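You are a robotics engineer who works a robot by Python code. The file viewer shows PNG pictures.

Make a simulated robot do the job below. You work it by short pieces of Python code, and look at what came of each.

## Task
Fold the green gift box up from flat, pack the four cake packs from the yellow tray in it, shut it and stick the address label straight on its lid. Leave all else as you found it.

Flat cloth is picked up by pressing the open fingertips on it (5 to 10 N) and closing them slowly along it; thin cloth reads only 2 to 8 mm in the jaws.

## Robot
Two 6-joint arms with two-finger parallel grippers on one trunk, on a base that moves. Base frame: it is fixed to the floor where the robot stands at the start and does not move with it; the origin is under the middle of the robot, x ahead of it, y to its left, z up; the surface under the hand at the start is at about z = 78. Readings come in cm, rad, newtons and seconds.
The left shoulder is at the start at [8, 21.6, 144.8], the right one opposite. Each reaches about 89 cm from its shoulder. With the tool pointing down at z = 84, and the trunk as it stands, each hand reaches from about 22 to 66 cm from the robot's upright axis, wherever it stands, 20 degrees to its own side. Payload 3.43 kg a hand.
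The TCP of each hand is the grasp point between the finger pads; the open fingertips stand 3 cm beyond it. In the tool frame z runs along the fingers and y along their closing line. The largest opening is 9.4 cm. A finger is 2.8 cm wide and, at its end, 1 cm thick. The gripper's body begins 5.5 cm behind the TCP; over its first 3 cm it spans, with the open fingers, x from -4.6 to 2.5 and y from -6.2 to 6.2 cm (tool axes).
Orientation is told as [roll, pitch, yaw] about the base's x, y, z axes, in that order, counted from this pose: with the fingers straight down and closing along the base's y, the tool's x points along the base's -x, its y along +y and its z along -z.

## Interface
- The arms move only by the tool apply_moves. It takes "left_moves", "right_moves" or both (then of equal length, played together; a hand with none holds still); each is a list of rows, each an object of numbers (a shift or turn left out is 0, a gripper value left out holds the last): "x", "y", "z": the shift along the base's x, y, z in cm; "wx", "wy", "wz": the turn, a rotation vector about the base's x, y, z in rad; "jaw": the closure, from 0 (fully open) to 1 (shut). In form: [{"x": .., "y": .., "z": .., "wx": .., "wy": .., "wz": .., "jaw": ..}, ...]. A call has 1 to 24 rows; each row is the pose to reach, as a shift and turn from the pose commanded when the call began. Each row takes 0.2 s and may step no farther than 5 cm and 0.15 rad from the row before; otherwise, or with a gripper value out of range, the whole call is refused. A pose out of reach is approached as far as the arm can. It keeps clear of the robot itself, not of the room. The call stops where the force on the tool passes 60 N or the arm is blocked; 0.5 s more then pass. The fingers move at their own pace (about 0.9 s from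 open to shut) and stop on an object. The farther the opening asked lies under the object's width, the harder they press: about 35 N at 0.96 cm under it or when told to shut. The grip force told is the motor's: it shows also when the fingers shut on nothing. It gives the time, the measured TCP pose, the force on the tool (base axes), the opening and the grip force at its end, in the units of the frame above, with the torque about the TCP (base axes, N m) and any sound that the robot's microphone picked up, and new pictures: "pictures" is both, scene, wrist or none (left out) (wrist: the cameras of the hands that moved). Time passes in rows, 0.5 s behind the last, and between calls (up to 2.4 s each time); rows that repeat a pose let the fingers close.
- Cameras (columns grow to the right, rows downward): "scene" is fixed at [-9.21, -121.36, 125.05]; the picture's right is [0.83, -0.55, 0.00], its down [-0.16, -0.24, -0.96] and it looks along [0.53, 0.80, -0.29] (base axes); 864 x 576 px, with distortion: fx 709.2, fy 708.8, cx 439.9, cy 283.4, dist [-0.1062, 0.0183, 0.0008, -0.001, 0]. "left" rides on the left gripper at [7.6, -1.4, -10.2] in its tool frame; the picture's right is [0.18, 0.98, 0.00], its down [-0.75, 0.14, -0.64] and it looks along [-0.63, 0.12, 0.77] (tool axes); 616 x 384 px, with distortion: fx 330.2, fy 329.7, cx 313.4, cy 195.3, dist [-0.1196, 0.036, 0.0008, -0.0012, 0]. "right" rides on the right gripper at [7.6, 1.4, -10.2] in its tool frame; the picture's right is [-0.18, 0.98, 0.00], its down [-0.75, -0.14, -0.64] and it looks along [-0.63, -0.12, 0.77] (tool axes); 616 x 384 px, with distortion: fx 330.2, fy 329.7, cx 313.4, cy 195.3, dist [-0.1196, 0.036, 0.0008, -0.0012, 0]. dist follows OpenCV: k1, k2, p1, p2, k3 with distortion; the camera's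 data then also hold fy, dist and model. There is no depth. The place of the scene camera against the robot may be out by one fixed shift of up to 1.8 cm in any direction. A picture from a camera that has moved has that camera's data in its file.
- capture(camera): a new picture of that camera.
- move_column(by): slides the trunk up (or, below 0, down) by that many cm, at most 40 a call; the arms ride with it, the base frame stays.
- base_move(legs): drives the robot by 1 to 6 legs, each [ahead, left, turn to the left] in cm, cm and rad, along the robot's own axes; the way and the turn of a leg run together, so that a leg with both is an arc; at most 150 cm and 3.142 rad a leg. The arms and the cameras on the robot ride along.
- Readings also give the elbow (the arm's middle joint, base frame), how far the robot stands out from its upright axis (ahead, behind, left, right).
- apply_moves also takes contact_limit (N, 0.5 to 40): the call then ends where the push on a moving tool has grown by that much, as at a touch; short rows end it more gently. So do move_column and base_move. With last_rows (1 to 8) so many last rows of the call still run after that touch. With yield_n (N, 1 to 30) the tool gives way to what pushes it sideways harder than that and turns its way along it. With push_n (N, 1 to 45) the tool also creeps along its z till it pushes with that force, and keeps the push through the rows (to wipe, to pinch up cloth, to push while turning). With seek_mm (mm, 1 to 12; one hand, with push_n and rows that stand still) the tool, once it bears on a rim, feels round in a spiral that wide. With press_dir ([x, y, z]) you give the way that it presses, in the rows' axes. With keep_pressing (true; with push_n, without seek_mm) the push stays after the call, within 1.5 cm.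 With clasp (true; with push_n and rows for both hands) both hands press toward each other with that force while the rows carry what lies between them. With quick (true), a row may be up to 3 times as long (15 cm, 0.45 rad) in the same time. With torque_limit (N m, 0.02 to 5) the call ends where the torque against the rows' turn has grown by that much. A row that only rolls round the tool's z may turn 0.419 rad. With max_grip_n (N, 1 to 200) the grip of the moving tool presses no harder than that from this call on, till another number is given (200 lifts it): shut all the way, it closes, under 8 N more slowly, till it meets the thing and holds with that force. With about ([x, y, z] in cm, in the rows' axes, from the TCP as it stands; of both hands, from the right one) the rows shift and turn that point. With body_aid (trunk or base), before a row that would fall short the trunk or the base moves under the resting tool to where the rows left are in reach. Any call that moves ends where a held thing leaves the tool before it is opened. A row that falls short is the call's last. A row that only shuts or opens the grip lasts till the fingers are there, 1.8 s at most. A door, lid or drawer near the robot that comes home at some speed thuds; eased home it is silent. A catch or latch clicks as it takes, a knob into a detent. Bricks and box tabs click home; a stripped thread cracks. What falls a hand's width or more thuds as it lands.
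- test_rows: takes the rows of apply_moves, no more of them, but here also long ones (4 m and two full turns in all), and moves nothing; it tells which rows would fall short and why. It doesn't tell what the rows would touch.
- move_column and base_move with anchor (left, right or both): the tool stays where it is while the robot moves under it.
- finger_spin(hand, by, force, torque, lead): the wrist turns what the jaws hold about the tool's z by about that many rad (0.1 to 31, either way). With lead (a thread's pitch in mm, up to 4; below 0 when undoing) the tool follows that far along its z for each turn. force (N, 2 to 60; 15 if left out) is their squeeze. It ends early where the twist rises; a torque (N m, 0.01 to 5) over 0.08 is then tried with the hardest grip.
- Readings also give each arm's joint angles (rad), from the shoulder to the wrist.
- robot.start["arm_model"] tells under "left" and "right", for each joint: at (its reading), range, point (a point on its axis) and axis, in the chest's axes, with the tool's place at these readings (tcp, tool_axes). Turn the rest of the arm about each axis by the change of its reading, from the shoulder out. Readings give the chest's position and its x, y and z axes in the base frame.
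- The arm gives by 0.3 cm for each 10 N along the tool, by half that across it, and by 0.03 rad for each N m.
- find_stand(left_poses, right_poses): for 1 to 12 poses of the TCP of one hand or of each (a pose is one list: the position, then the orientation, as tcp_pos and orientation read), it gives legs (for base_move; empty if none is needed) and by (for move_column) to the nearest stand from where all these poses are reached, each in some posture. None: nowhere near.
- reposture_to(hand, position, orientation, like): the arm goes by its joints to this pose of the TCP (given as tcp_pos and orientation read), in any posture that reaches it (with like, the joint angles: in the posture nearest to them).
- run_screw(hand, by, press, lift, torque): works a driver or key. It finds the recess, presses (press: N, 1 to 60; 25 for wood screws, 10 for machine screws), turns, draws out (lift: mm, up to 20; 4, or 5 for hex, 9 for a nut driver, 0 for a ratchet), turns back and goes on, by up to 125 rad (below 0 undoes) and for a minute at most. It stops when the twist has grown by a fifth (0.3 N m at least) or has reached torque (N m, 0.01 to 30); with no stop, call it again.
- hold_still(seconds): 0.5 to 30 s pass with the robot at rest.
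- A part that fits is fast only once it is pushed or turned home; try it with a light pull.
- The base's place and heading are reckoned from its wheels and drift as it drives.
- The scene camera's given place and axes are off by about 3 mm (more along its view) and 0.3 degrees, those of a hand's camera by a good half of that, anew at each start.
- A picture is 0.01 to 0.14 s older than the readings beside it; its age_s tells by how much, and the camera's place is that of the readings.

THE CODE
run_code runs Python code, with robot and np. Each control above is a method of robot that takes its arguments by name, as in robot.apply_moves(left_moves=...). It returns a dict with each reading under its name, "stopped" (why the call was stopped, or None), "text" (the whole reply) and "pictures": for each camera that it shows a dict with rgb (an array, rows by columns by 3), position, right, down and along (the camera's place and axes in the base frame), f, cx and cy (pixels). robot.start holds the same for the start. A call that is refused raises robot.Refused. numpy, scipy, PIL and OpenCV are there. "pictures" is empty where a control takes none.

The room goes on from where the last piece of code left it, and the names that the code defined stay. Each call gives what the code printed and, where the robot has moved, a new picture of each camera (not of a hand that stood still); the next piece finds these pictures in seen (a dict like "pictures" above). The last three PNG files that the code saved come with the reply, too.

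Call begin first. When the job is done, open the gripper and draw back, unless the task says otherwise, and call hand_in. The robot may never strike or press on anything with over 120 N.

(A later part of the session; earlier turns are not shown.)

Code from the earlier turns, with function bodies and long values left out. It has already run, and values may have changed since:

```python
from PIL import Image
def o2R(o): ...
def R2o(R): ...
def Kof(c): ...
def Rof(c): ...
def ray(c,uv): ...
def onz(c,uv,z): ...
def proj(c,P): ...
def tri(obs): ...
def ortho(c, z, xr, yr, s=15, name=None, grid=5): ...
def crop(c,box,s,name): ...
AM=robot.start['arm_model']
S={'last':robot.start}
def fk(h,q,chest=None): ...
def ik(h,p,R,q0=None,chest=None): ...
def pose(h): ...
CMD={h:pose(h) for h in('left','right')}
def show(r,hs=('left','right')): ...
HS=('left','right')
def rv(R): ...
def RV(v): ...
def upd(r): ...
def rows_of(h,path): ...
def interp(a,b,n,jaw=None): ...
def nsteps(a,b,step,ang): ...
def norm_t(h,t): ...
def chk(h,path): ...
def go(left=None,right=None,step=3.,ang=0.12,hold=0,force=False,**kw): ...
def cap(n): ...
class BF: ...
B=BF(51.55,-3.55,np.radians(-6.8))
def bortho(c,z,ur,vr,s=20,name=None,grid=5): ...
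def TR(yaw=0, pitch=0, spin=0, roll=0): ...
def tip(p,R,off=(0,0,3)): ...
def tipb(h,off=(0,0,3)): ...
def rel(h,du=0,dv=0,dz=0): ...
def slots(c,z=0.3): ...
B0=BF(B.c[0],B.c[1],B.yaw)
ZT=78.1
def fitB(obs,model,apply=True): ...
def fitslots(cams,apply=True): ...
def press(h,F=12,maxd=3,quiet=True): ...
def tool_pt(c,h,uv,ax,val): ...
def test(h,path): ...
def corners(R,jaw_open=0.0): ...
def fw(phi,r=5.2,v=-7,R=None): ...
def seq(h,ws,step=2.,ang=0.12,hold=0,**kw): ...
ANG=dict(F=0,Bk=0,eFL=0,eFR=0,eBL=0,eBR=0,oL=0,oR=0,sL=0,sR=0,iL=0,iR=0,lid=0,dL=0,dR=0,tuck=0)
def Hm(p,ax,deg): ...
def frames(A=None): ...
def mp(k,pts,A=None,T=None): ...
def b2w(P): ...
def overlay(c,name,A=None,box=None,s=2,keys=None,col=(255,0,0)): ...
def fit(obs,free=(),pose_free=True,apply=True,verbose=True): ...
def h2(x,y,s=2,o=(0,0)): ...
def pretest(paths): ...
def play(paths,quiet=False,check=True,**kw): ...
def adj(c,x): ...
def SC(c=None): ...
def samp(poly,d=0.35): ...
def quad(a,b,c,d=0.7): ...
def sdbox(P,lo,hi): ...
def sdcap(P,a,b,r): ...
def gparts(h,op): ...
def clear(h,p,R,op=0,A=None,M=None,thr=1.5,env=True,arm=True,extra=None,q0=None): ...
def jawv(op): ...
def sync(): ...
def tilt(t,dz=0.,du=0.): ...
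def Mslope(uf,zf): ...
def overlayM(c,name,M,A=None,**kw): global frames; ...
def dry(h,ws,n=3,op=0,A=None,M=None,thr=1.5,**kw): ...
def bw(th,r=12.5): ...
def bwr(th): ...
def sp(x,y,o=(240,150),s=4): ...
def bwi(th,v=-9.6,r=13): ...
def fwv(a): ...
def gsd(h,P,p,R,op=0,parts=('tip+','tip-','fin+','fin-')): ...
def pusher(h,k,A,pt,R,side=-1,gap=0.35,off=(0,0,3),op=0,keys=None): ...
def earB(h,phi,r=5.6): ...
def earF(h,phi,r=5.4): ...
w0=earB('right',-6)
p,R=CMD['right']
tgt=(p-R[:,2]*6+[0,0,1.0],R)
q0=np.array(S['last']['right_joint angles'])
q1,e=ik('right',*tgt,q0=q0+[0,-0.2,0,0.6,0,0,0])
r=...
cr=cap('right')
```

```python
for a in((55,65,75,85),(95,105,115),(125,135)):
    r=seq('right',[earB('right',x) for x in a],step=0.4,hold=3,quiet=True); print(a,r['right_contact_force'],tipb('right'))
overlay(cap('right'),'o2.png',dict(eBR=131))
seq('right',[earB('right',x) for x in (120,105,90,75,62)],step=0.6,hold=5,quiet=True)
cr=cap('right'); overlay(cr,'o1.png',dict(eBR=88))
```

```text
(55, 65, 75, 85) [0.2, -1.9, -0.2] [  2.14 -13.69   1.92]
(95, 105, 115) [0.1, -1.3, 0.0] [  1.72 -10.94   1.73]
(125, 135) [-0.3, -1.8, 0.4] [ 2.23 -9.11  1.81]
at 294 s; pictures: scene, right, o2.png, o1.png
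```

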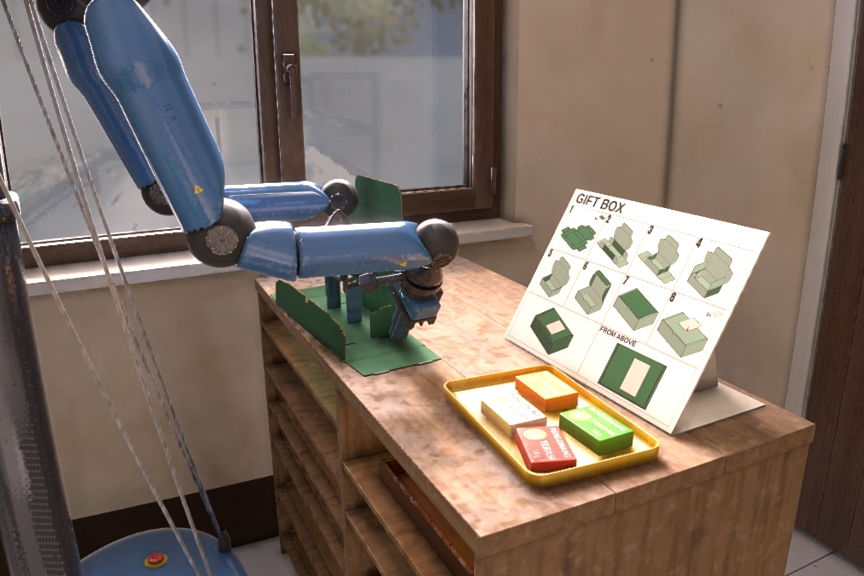

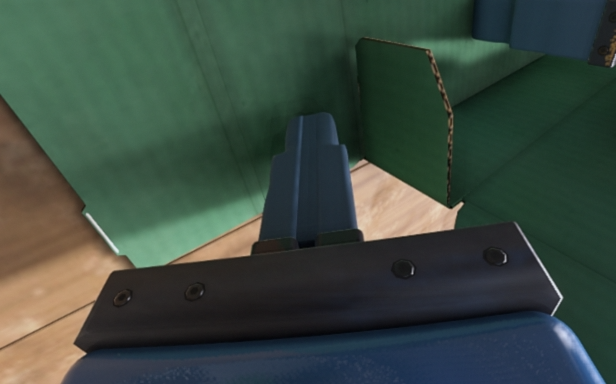

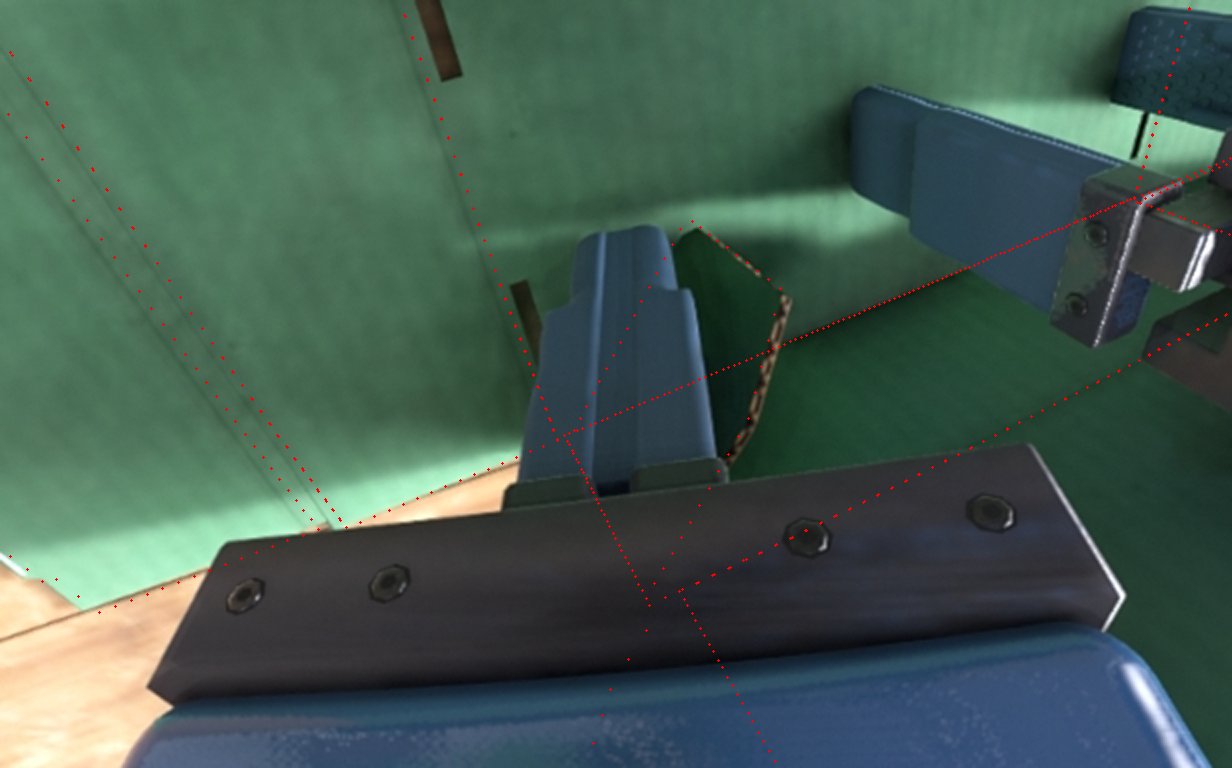

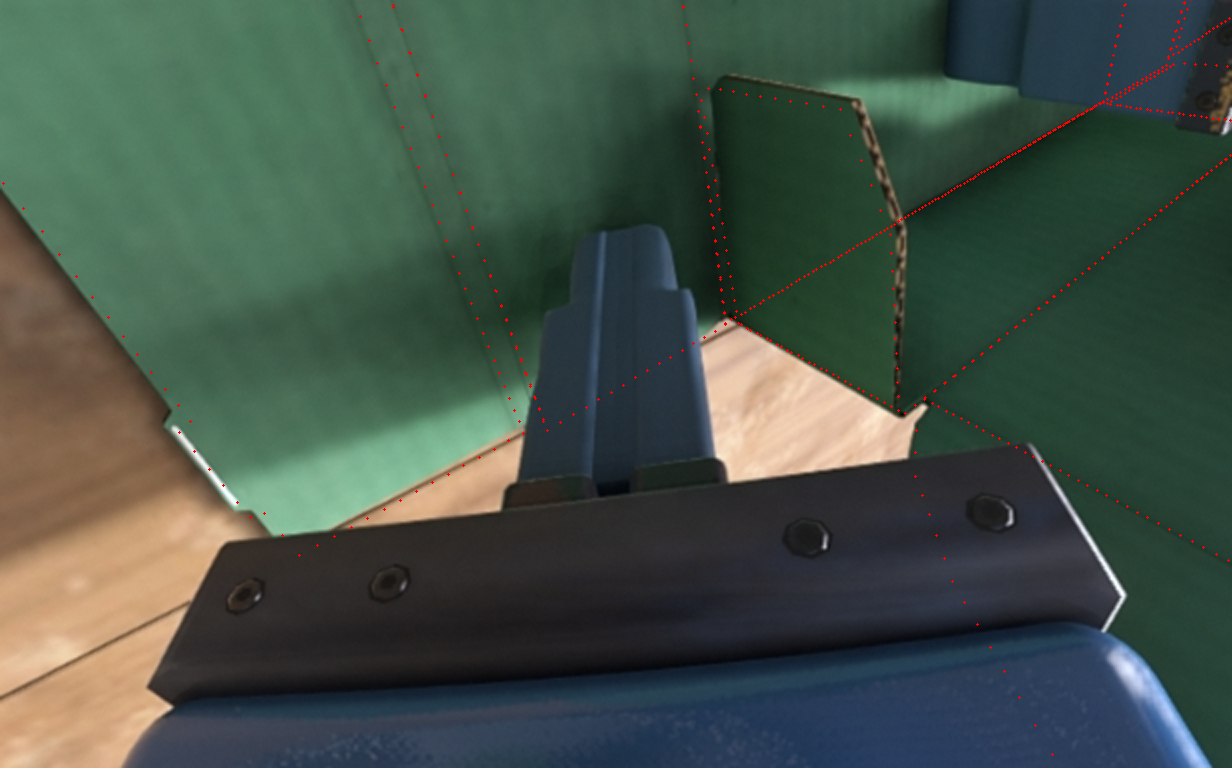

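```python
ANG.update(eBR=89.5,Bk=90)
w0=earF('right',-10); R=TR(pitch=-0.1)
Rm=TR(roll=0.3,pitch=-0.1)
ws=[(tip(B.w(1,-20,8.2),Rm),Rm),(tip(B.w(-10.6,-17.5,8.2),R),R),w0]
dry('right',ws,5,thr=1.0)
seq('right',ws,quiet=True)
for a in((0,10,20),(30,45,55),(65,75,85),(95,105,115),(125,134)):
    r=seq('right',[earF('right',x) for x in a],step=0.4,hold=2,quiet=True); print(a,r['right_contact_force'],tipb('right'))
overlay(cap('right'),'o2.png',dict(eFR=131))
seq('right',[earF('right',x) for x in (120,105,90,75,60)],step=0.6,hold=2,quiet=True)
R=TR(roll=0.3)
seq('right',[(tip(B.w(-3,-19,5),R),R)],hold=3,quiet=True)
cr=cap('right'); overlay(cr,'o1.png',dict(eFR=90))
```

```text
q end [-0.1  -0.27  0.    1.98 -0.01 -1.61  0.15]
(0, 10, 20) [-1.0, 0.3, 1.1] [ -7.77 -17.47   1.49]
(30, 45, 55) [-12.7, -8.8, 10.0] [ -4.79 -16.94   1.54]
(65, 75, 85) [-0.1, -1.3, -0.4] [ -2.37 -14.01   0.96]
(95, 105, 115) [-0.5, -1.5, 0.8] [ -1.93 -11.43   0.95]
(125, 134) [1.3, -0.6, 0.3] [-2.25 -9.43  1.05]
at 313 s; pictures: scene, right, o2.png, o1.png
```

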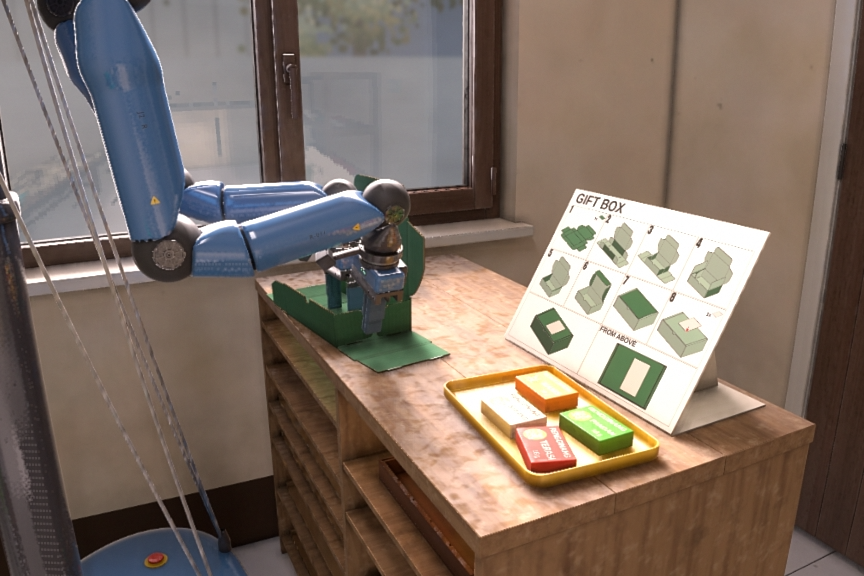

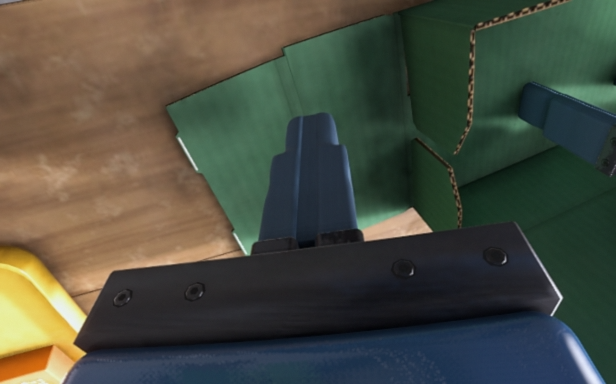

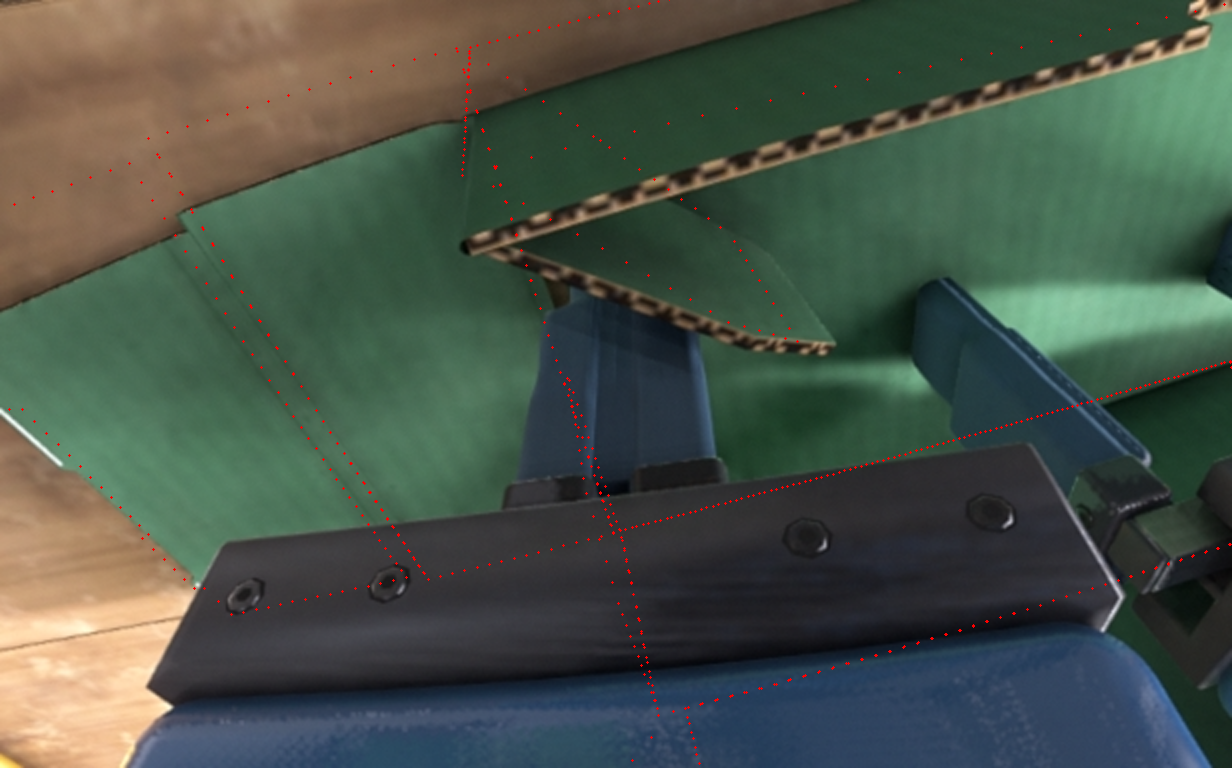

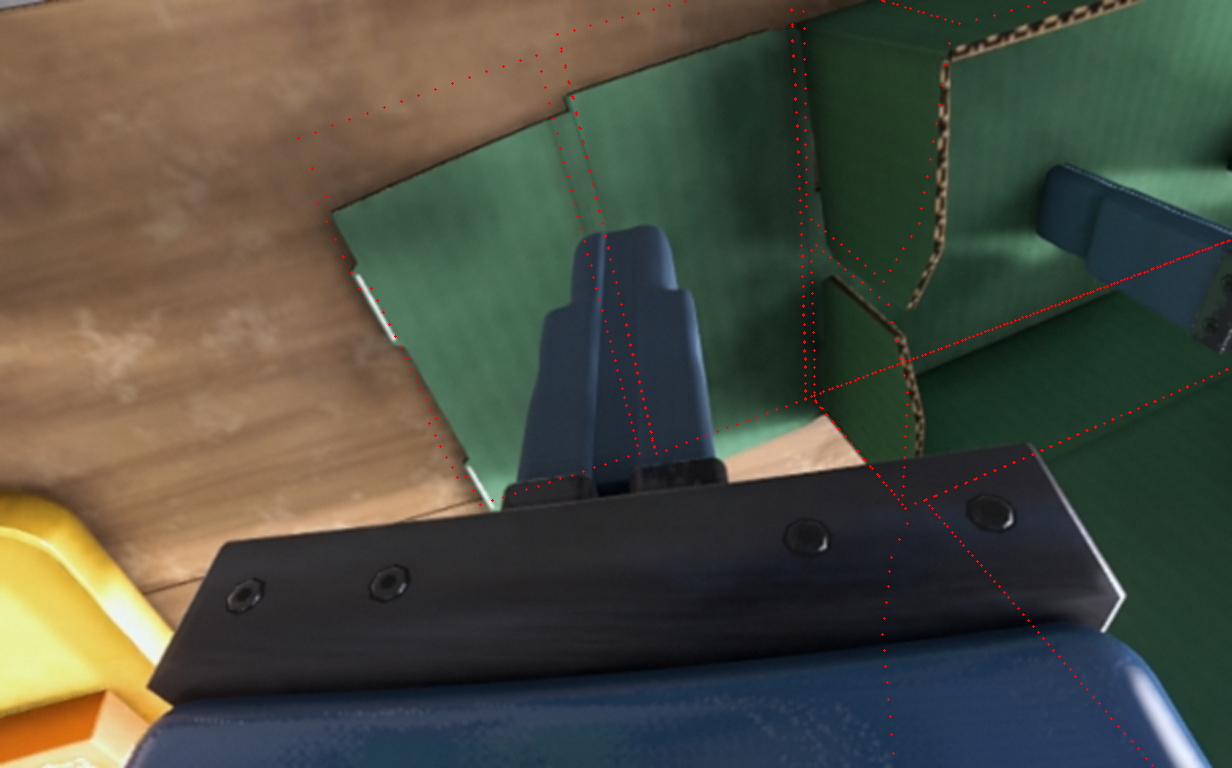

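```python
ANG.update(eFR=90)
cl=cap('left')
fit([(cr,'iR',(-7.1,-25.4),h2(331,211)),(cr,'oR',(-7.7,-18.4),h2(569,96)),(cr,'F',(-14.15,-11.6),h2(949,52)),(cr,'eFR',(-12.4,-18.85),h2(910,306)),(cr,'eFR',(-13.6,-16.4),h2(940,250)),(cr,'oR',(7.7,-11.8),h2(824,415)),(cr,'iR',(-2.6,-25.5),h2(399,343)),(cr,'iR',(2.6,-25.5),h2(467,462)),(cr,'eBR',(8.3,-18.85),h2(832,277)),(cr,'eBR',(12.4,-18.85),h2(899,336))],['F','eFR','eBR'])
overlay(cr,'o1.png'); overlay(cl,'o2.png'); overlay(SC(),'o3.png',box=(240,150,540,400),s=4)
print(slots(cl,0.15))
```

```text
dpose [0.63 0.25] 3.17 {'F': 86.5, 'eFR': 91.6, 'eBR': 90.8} res [0.4 1.5 0.7 2.3 0.7 0.9 0.9 2.9 2.5 1. ] B0 [-4.19  0.33] 7.12
[array([-4.01, 11.43]), array([  4.09, -11.37])]
at 313 s; pictures: o1.png, o2.png, o3.png
```

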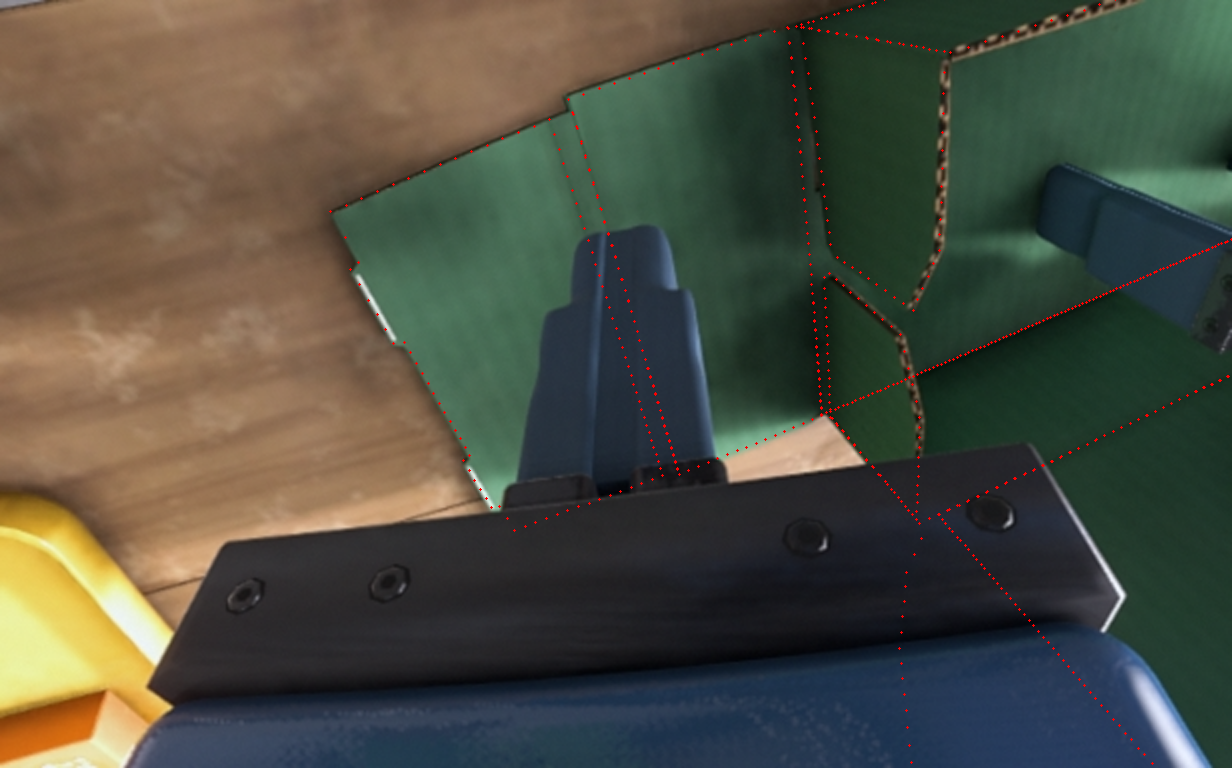

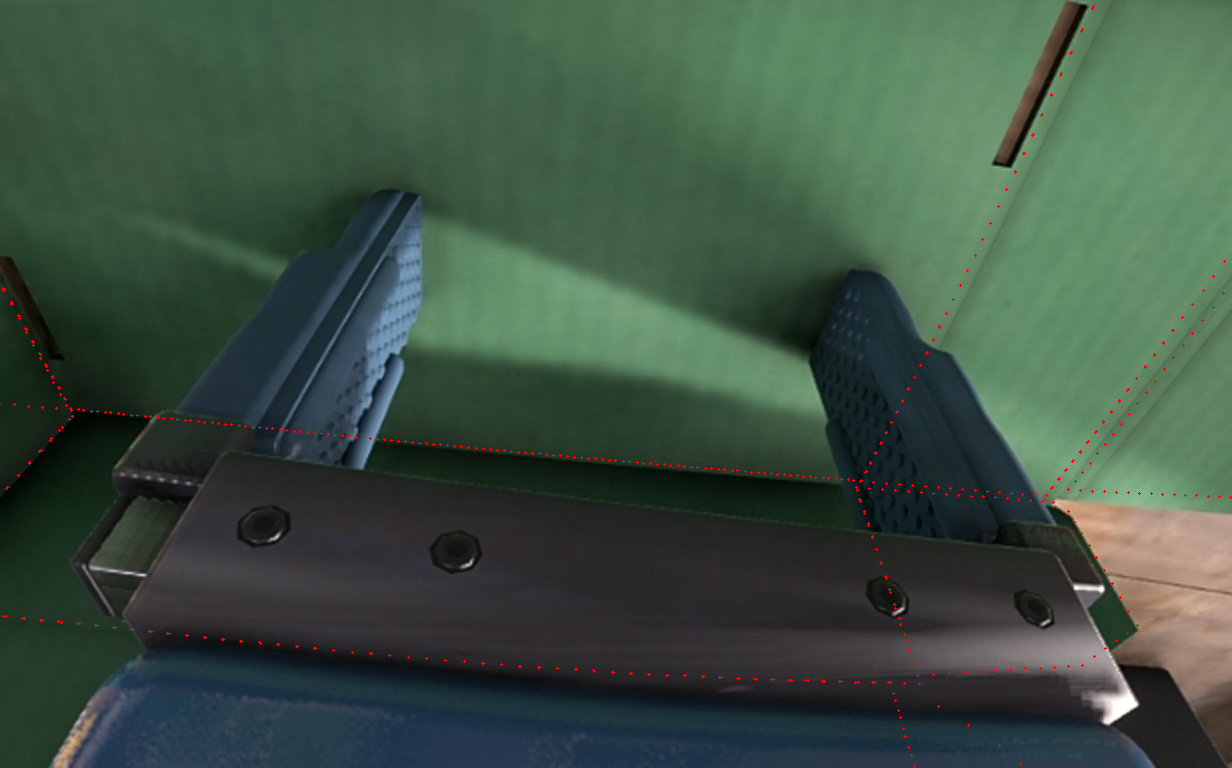

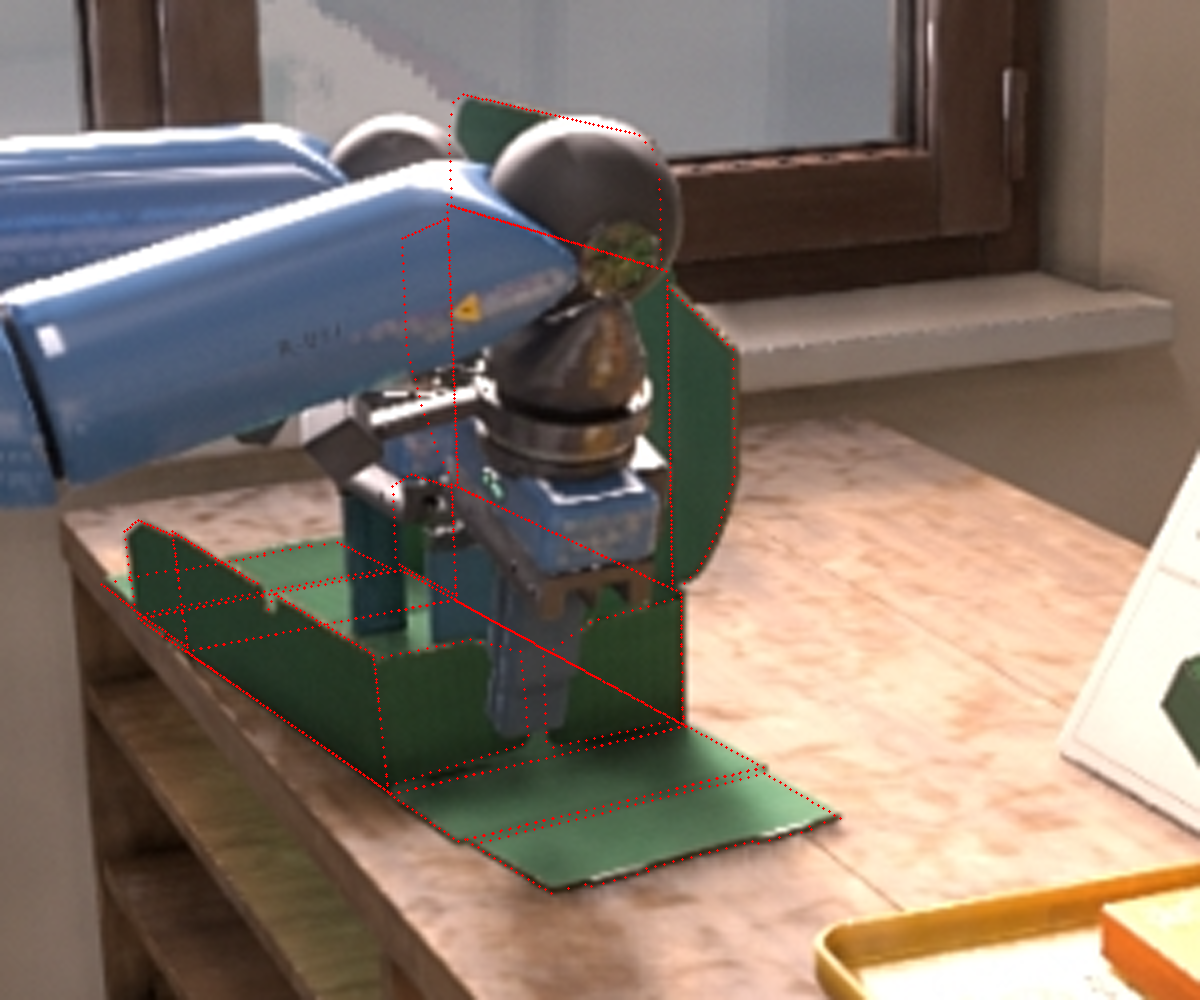

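```python
R=TR(pitch=-0.12)
go(left=(rel('left',dz=2),),quiet=True)
ws=[(tip(B.w(0.5,5,8.2),R),R,1.0),(tip(B.w(0,20,8.5),R),R,1.0)]
dry('left',ws,4,op=9.4,thr=1.0); seq('left',ws,quiet=True)
R0_=TR()
ws=[(tip(B.w(-1,-17,8.3),R),R),(tip(B.w(1,-3,8.3),R),R)]
dry('right',ws,4,thr=1.0); seq('right',ws,quiet=True)
go(right=(None,None,0.0),hold=3,quiet=True)
ws=[(tip(B.w(1.2,-3,1.0),R0_),R0_)]
dry('right',ws,4,op=9.4,thr=1.0); seq('right',ws,quiet=True)
press('right',24)
cl,cr=cap('left'),cap('right')
fitslots([cl,cr],apply=False)
overlay(cl,'o1.png')
```

```text
q end [-0.12  0.06  0.    1.87 -0.01 -1.81  0.12]
q end [-0.4   0.17  0.    1.73 -0.05 -1.78  0.38]
    [ 1.2 -3.   1. ] {'bot': (0.92, 'tip+')}
q end [-0.37  0.23  0.    1.42  0.   -1.65  0.37]
touch right [ 1.2  -3.02  0.31]
F [-2.2, 0.2, 17.2]
[[4.04, 10.99], [-3.99, -11.24], [4.13, 11.0]]
shift [ 0.03 -0.16] rot deg -0.2 res 0.14
B in B0 [-4.19  0.33] 7.12
at 326 s; pictures: scene, right, left, o1.png
```

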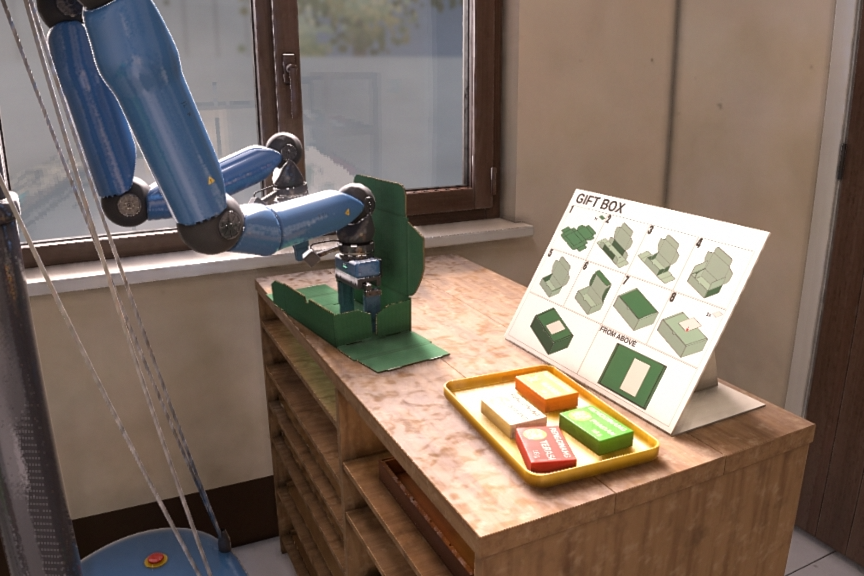

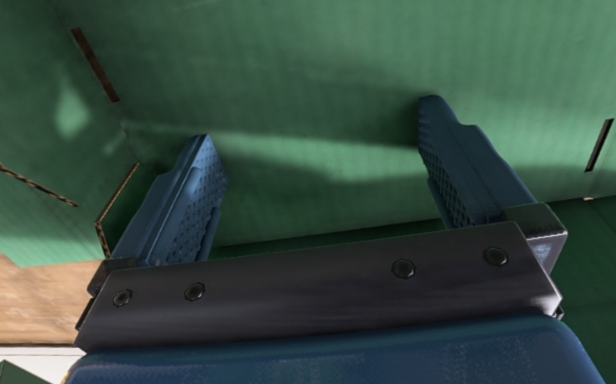

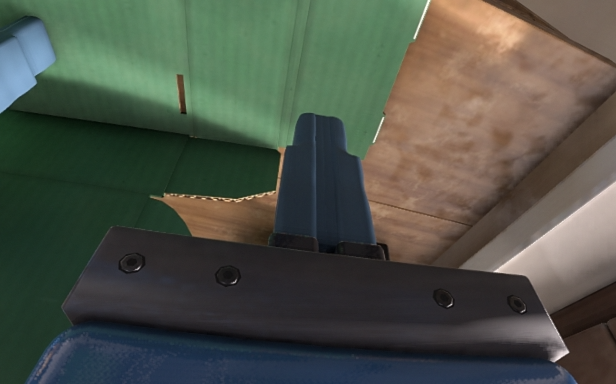

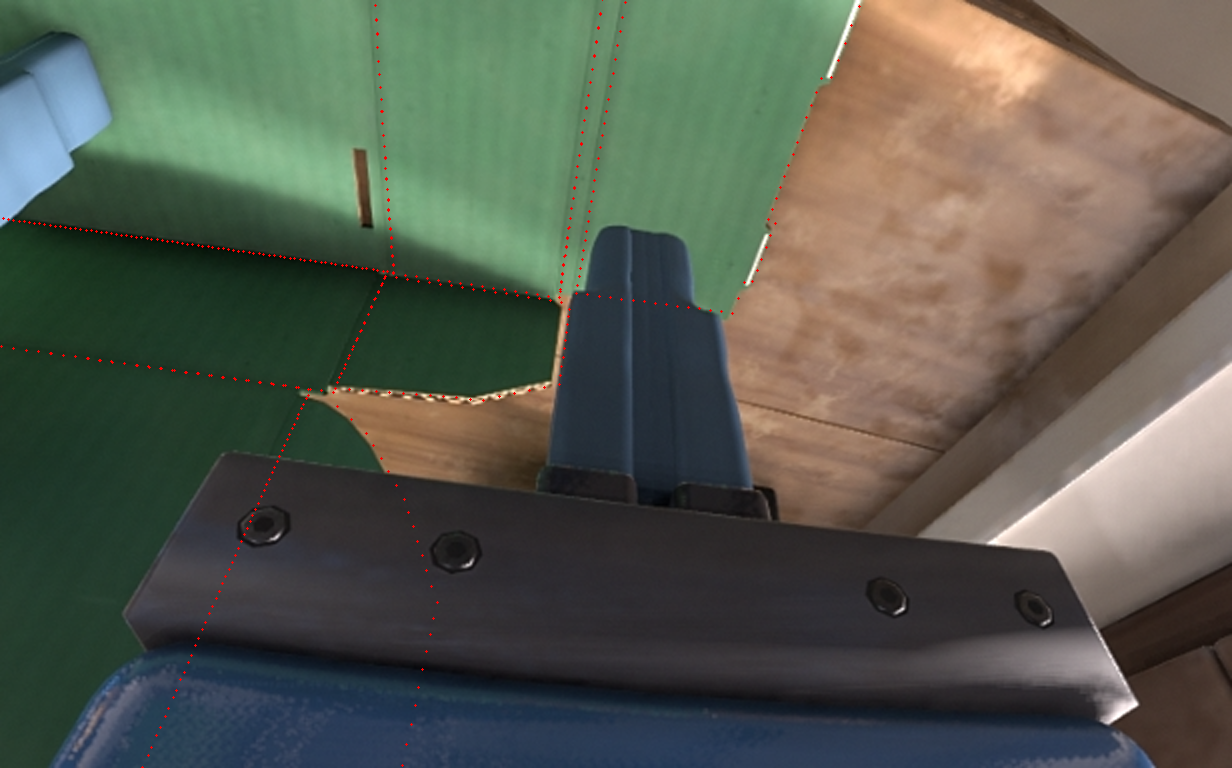

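```python
fitslots([cl,cr])
w0=earB('left',-6)
wa=(w0[0]-w0[1][:,2]*6,w0[1]); Rm=TR(roll=-0.6,pitch=-0.1)
ws=[(tip(B.w(3,24,9.5),Rm),Rm),(tip(B.w(9.5,22.5,8.5),w0[1]),w0[1]),wa,w0]
dry('left',ws,4,thr=1.2)
seq('left',ws,quiet=True)
def run_ear(h,f,groups,lim=6):
    for a in groups:
        r=seq(h,[f(h,x) for x in a],step=0.4,hold=2,quiet=True,contact_limit=lim); print(a,r[h+'_contact_force'],tipb(h),r['stopped'])
        if r['stopped']: return False
    return True
ok=run_ear('left',earB,((0,10,20),(30,45),(55,65,75,85),(95,105,115),(125,134)))
if ok:
    overlay(cap('left'),'o2.png',dict(eBL=131))
    seq('left',[earB('left',x) for x in (120,105,90,75,62)],step=0.6,hold=5,quiet=True)
cl=cap('left'); overlay(cl,'o1.png',dict(eBL=90))
```

```text
[[4.04, 10.99], [-3.99, -11.24], [4.13, 11.0]]
shift [ 0.03 -0.16] rot deg -0.2 res 0.14
B in B0 [-4.13  0.18] 6.91
    [10.21 18.97  4.05] {'eBL': (1.16, 'tip-')}
    [10.21 17.96  2.94] {'eBL': (1.16, 'tip-'), 'disp': (0.53, 'bump')}
    [10.21 16.96  1.82] {'eBL': (1.11, 'fin-'), 'disp': (-0.41, 'bump'), 'table': (1.16, 'tip+')}
q end [ 0.16  0.49  0.    0.85  0.72 -1.51 -0.27]
(0, 10, 20) [0.5, 0.5, -0.2] [ 7.51 17.48  1.87] None
(30, 45) [1.0, 0.3, 0.1] [ 5.24 16.82  1.73] None
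(55, 65, 75, 85) [0.4, 0.6, -0.7] [ 2.38 13.34  1.75] None
(95, 105, 115) [-0.2, 1.3, -0.7] [ 2.02 10.8   1.91] None
(125, 134) [0.3, 1.6, 0.4] [2.48 9.12 1.89] None
at 347 s; pictures: scene, left, o2.png, o1.png
```

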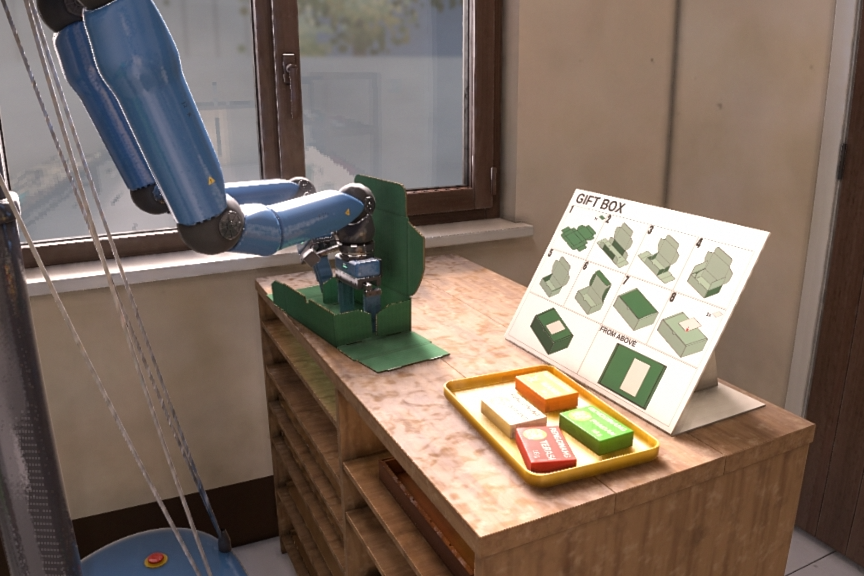

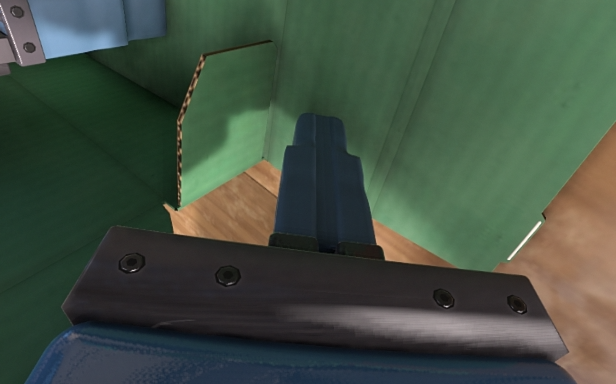

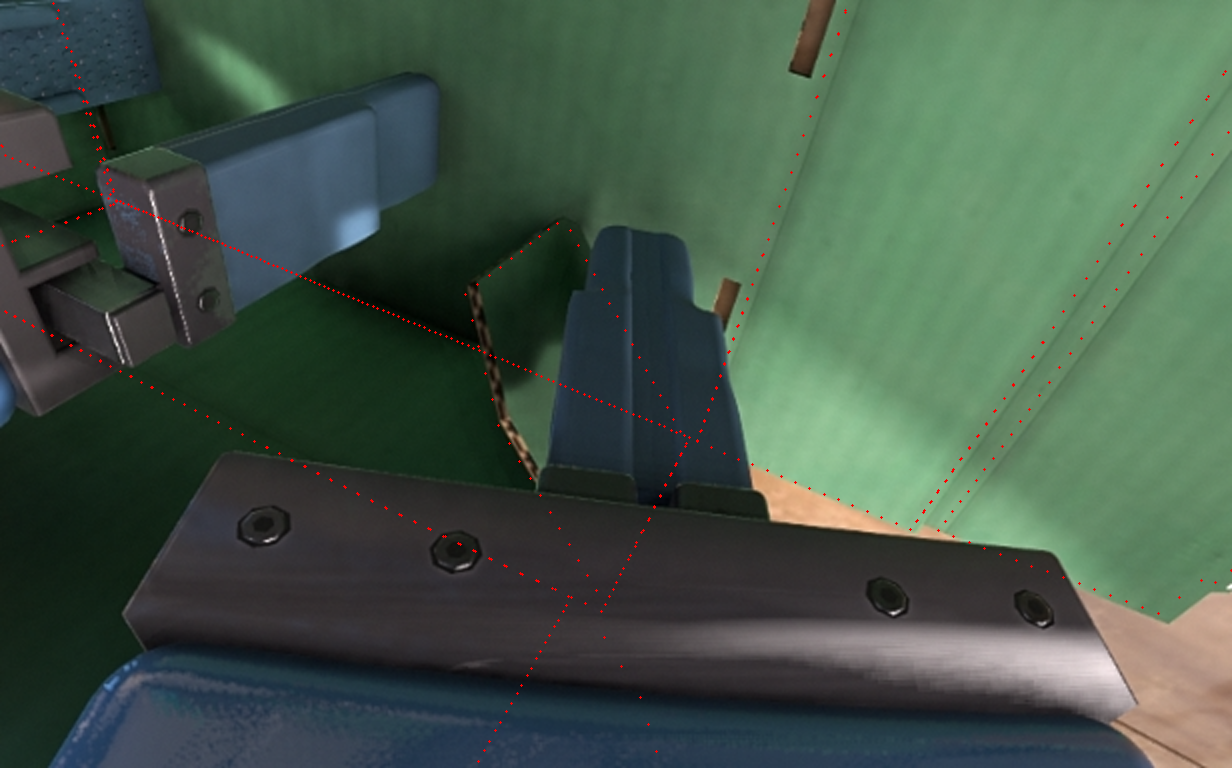

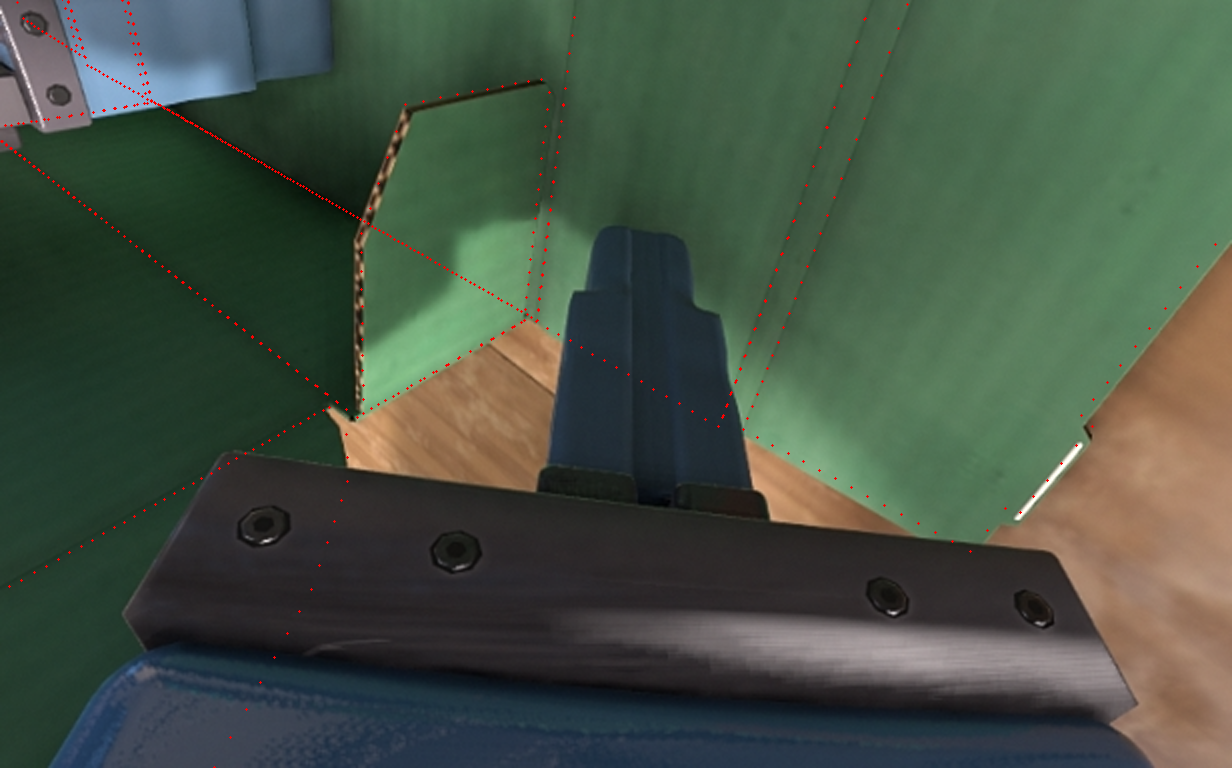

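```python
ANG.update(eBL=90)
def dry(h,ws,n=4,op=0,A=None,M=None,thr=1.2,halt=True,**kw):
    cur=CMD[h]; q=None; bad=False
    for w in ws:
        w=norm_t(h,w)
        for x in interp(cur,w,n):
            c=clear(h,x[0],x[1],op,A,M,thr=thr,q0=q,**kw); q=ik(h,x[0],x[1],q)[0]
            if c: print('   ',B.b(x[0]+x[1]@[0,0,3]),c)
            for k,v in c.items():
                if k=='IK' or (k in('card','disp','tray','sill') and v[0]<0.7) or v[0]<0.2: bad=True
        cur=w
    if bad and halt: raise RuntimeError('dry run: too close')
def earF(h,phi,r=5.4):
    s=1 if h=='left' else -1; k='eF'+('L' if s>0 else 'R')
    R=TR(roll=-s*np.radians(np.interp(phi,[0,60,135],[8,20,18])),pitch=np.interp(phi,[0,80],[-0.3,0]))
    return pusher(h,k,{k:phi},(-7.65-1.5,s*(11.6+r)),R)
for phi in(-10,20,45,70,90,110,135):
    w=earF('left',phi); print(phi,B.b(w[0]+w[1]@[0,0,3]),clear('left',*w,0,dict(eFL=phi),thr=1.0))
w0=earF('left',-10); R=TR(pitch=-0.3)
Rm=TR(roll=-0.3,pitch=-0.15)
ws=[(tip(B.w(1,20,8.4),Rm),Rm),(tip(B.w(-11,17.5,8.4),R),R),w0]
dry('left',ws,5,thr=1.0)
seq('left',ws,quiet=True)
ok=run_ear('left',earF,((0,10,20),(30,45),(55,65,75,85),(95,105,115),(125,134)))
if ok:
    overlay(cap('left'),'o2.png',dict(eFL=131))
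    seq('left',[earF('left',x) for x in (120,105,90,75,62)],step=0.6,hold=2,quiet=True)
    R=TR(roll=-0.3)
    seq('left',[(tip(B.w(-3,19,5),R),R)],hold=3,quiet=True)
cl=cap('left'); overlay(cl,'o1.png',dict(eFL=90))
```

```text
-10 [-10.52  16.59   1.4 ] {'eFL': (0.36, 'tip+')}
20 [-7.7  17.33  1.57] {'eFL': (0.35, 'tip-')}
45 [-5.31 16.8   1.72] {'eFL': (0.35, 'tip-')}
70 [-3.26 15.04  1.85] {'eFL': (0.35, 'tip-')}
90 [-2.35 12.9   1.9 ] {'eFL': (0.36, 'tip-')}
110 [-2.11 11.31  1.92] {'eFL': (0.35, 'tip-')}
135 [-2.56  9.15  1.89] {'eFL': (0.36, 'tip-')}
(0, 10, 20) [-0.4, -0.1, -1.9] [-7.53 17.28  1.47] None
(30, 45) [-0.1, -0.1, -0.4] [-5.11 16.74  1.66] None
(55, 65, 75, 85) [-0.9, 1.0, -0.3] [-2.31 13.59  1.8 ] None
(95, 105, 115) [-0.2, -0.1, 0.8] [-1.96 10.89  1.89] None
(125, 134) [0.0, 1.2, 0.0] [-2.3   9.25  1.84] None
at 367 s; pictures: scene, left, o2.png, o1.png
```

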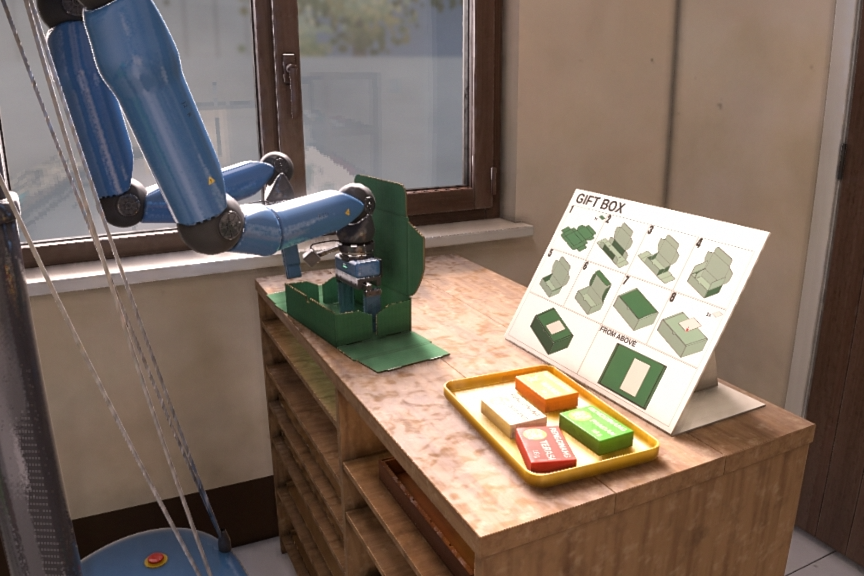

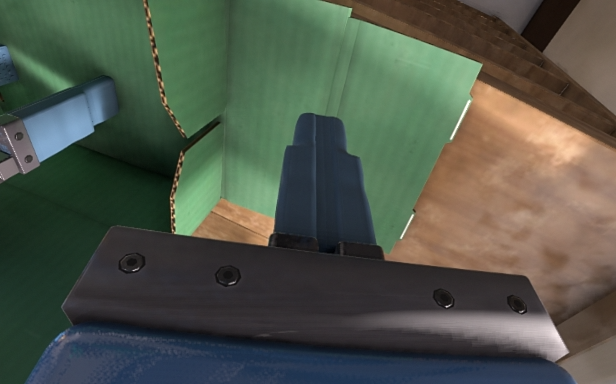

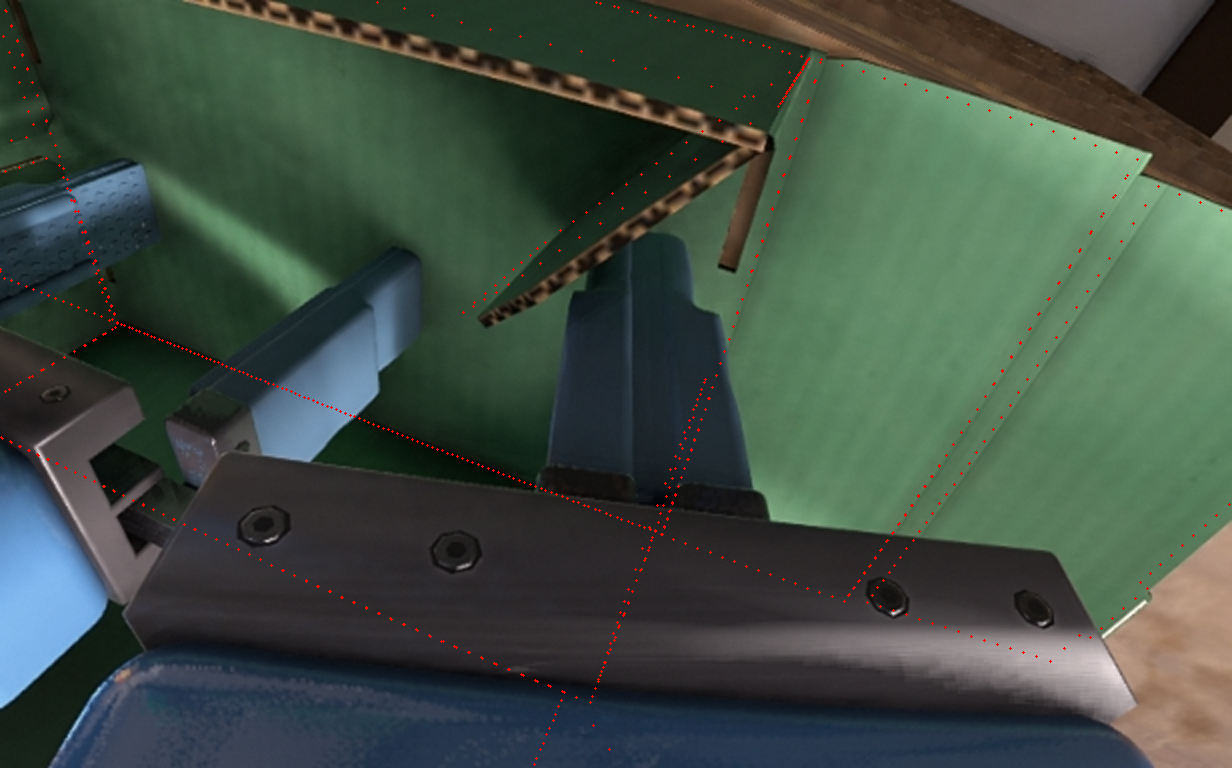

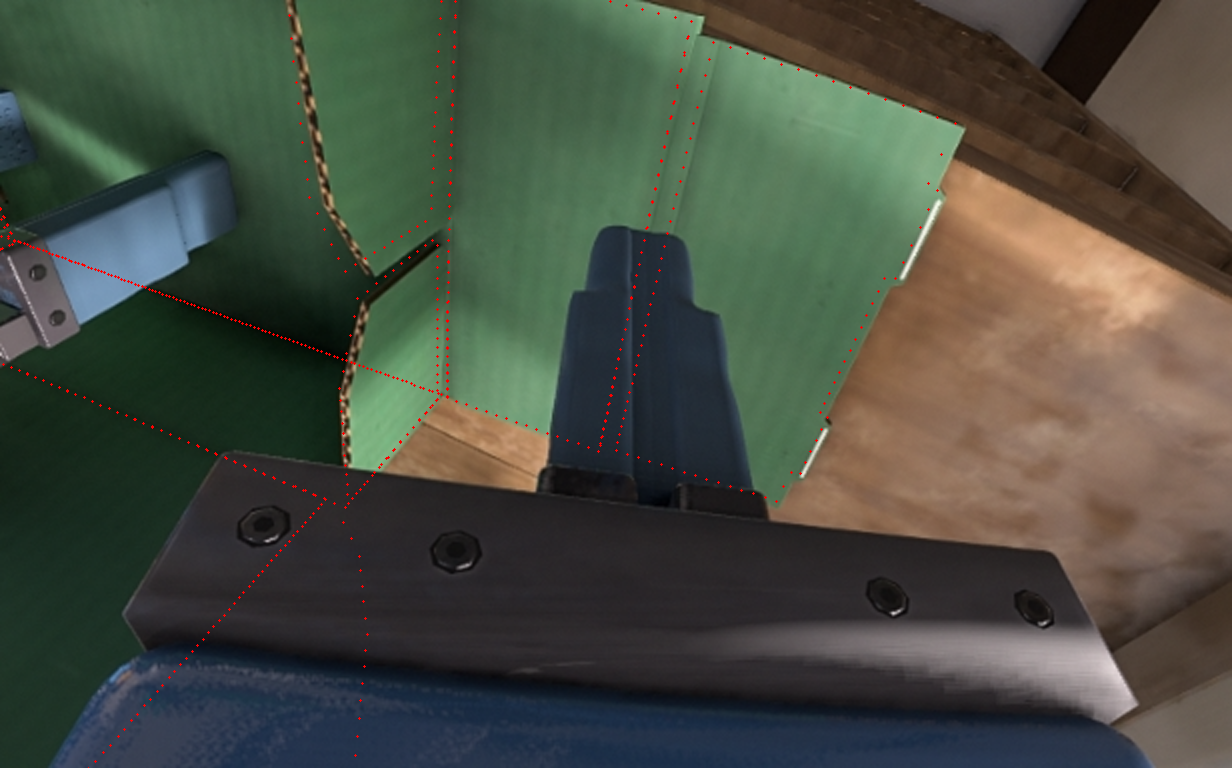

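```python
ANG.update(eFL=90,F=91.5)
print('edge in B',B.b(onz(cl,[h2(955,160),h2(1230,295)],ZT)),'in B0',B0.b(onz(cl,[h2(955,160),h2(1230,295)],ZT)))
R=TR(pitch=-0.3)
seq('left',[(tip(B.w(3,24,12),R),R)],quiet=True)
c=cap('left'); Image.fromarray(c['rgb']).save('o2.png')
seq('left',[(tip(B.w(-6,21,9),TR(pitch=-0.2)),TR(pitch=-0.2))],quiet=True)
r=go(right=(rel('right',dz=0.3),),hold=1,quiet=True);print(r['right_contact_force'])
r=go(right=(rel('right',du=-4.6),),step=0.4,hold=2,quiet=True);print(r['right_contact_force'])
go(right=(rel('right',dz=2),),quiet=True)
cl,cr=cap('left'),cap('right')
print(slots(cl,0.15),slots(cr,0.15))
overlay(cl,'o1.png')
```

```text
edge in B [[-6.24 25.81 -0.  ]
 [-5.21 33.91 -0.  ]] in B0 [[-13.44  25.05   0.  ]
 [-13.38  33.22   0.  ]]
[1.6, -2.0, 11.6]
[3.1, 0.1, 9.2]
[] [array([ -6.71, -11.17]), array([ 1.56, 11.25])]
at 375 s; pictures: scene, right, left, o2.png, o1.png
```

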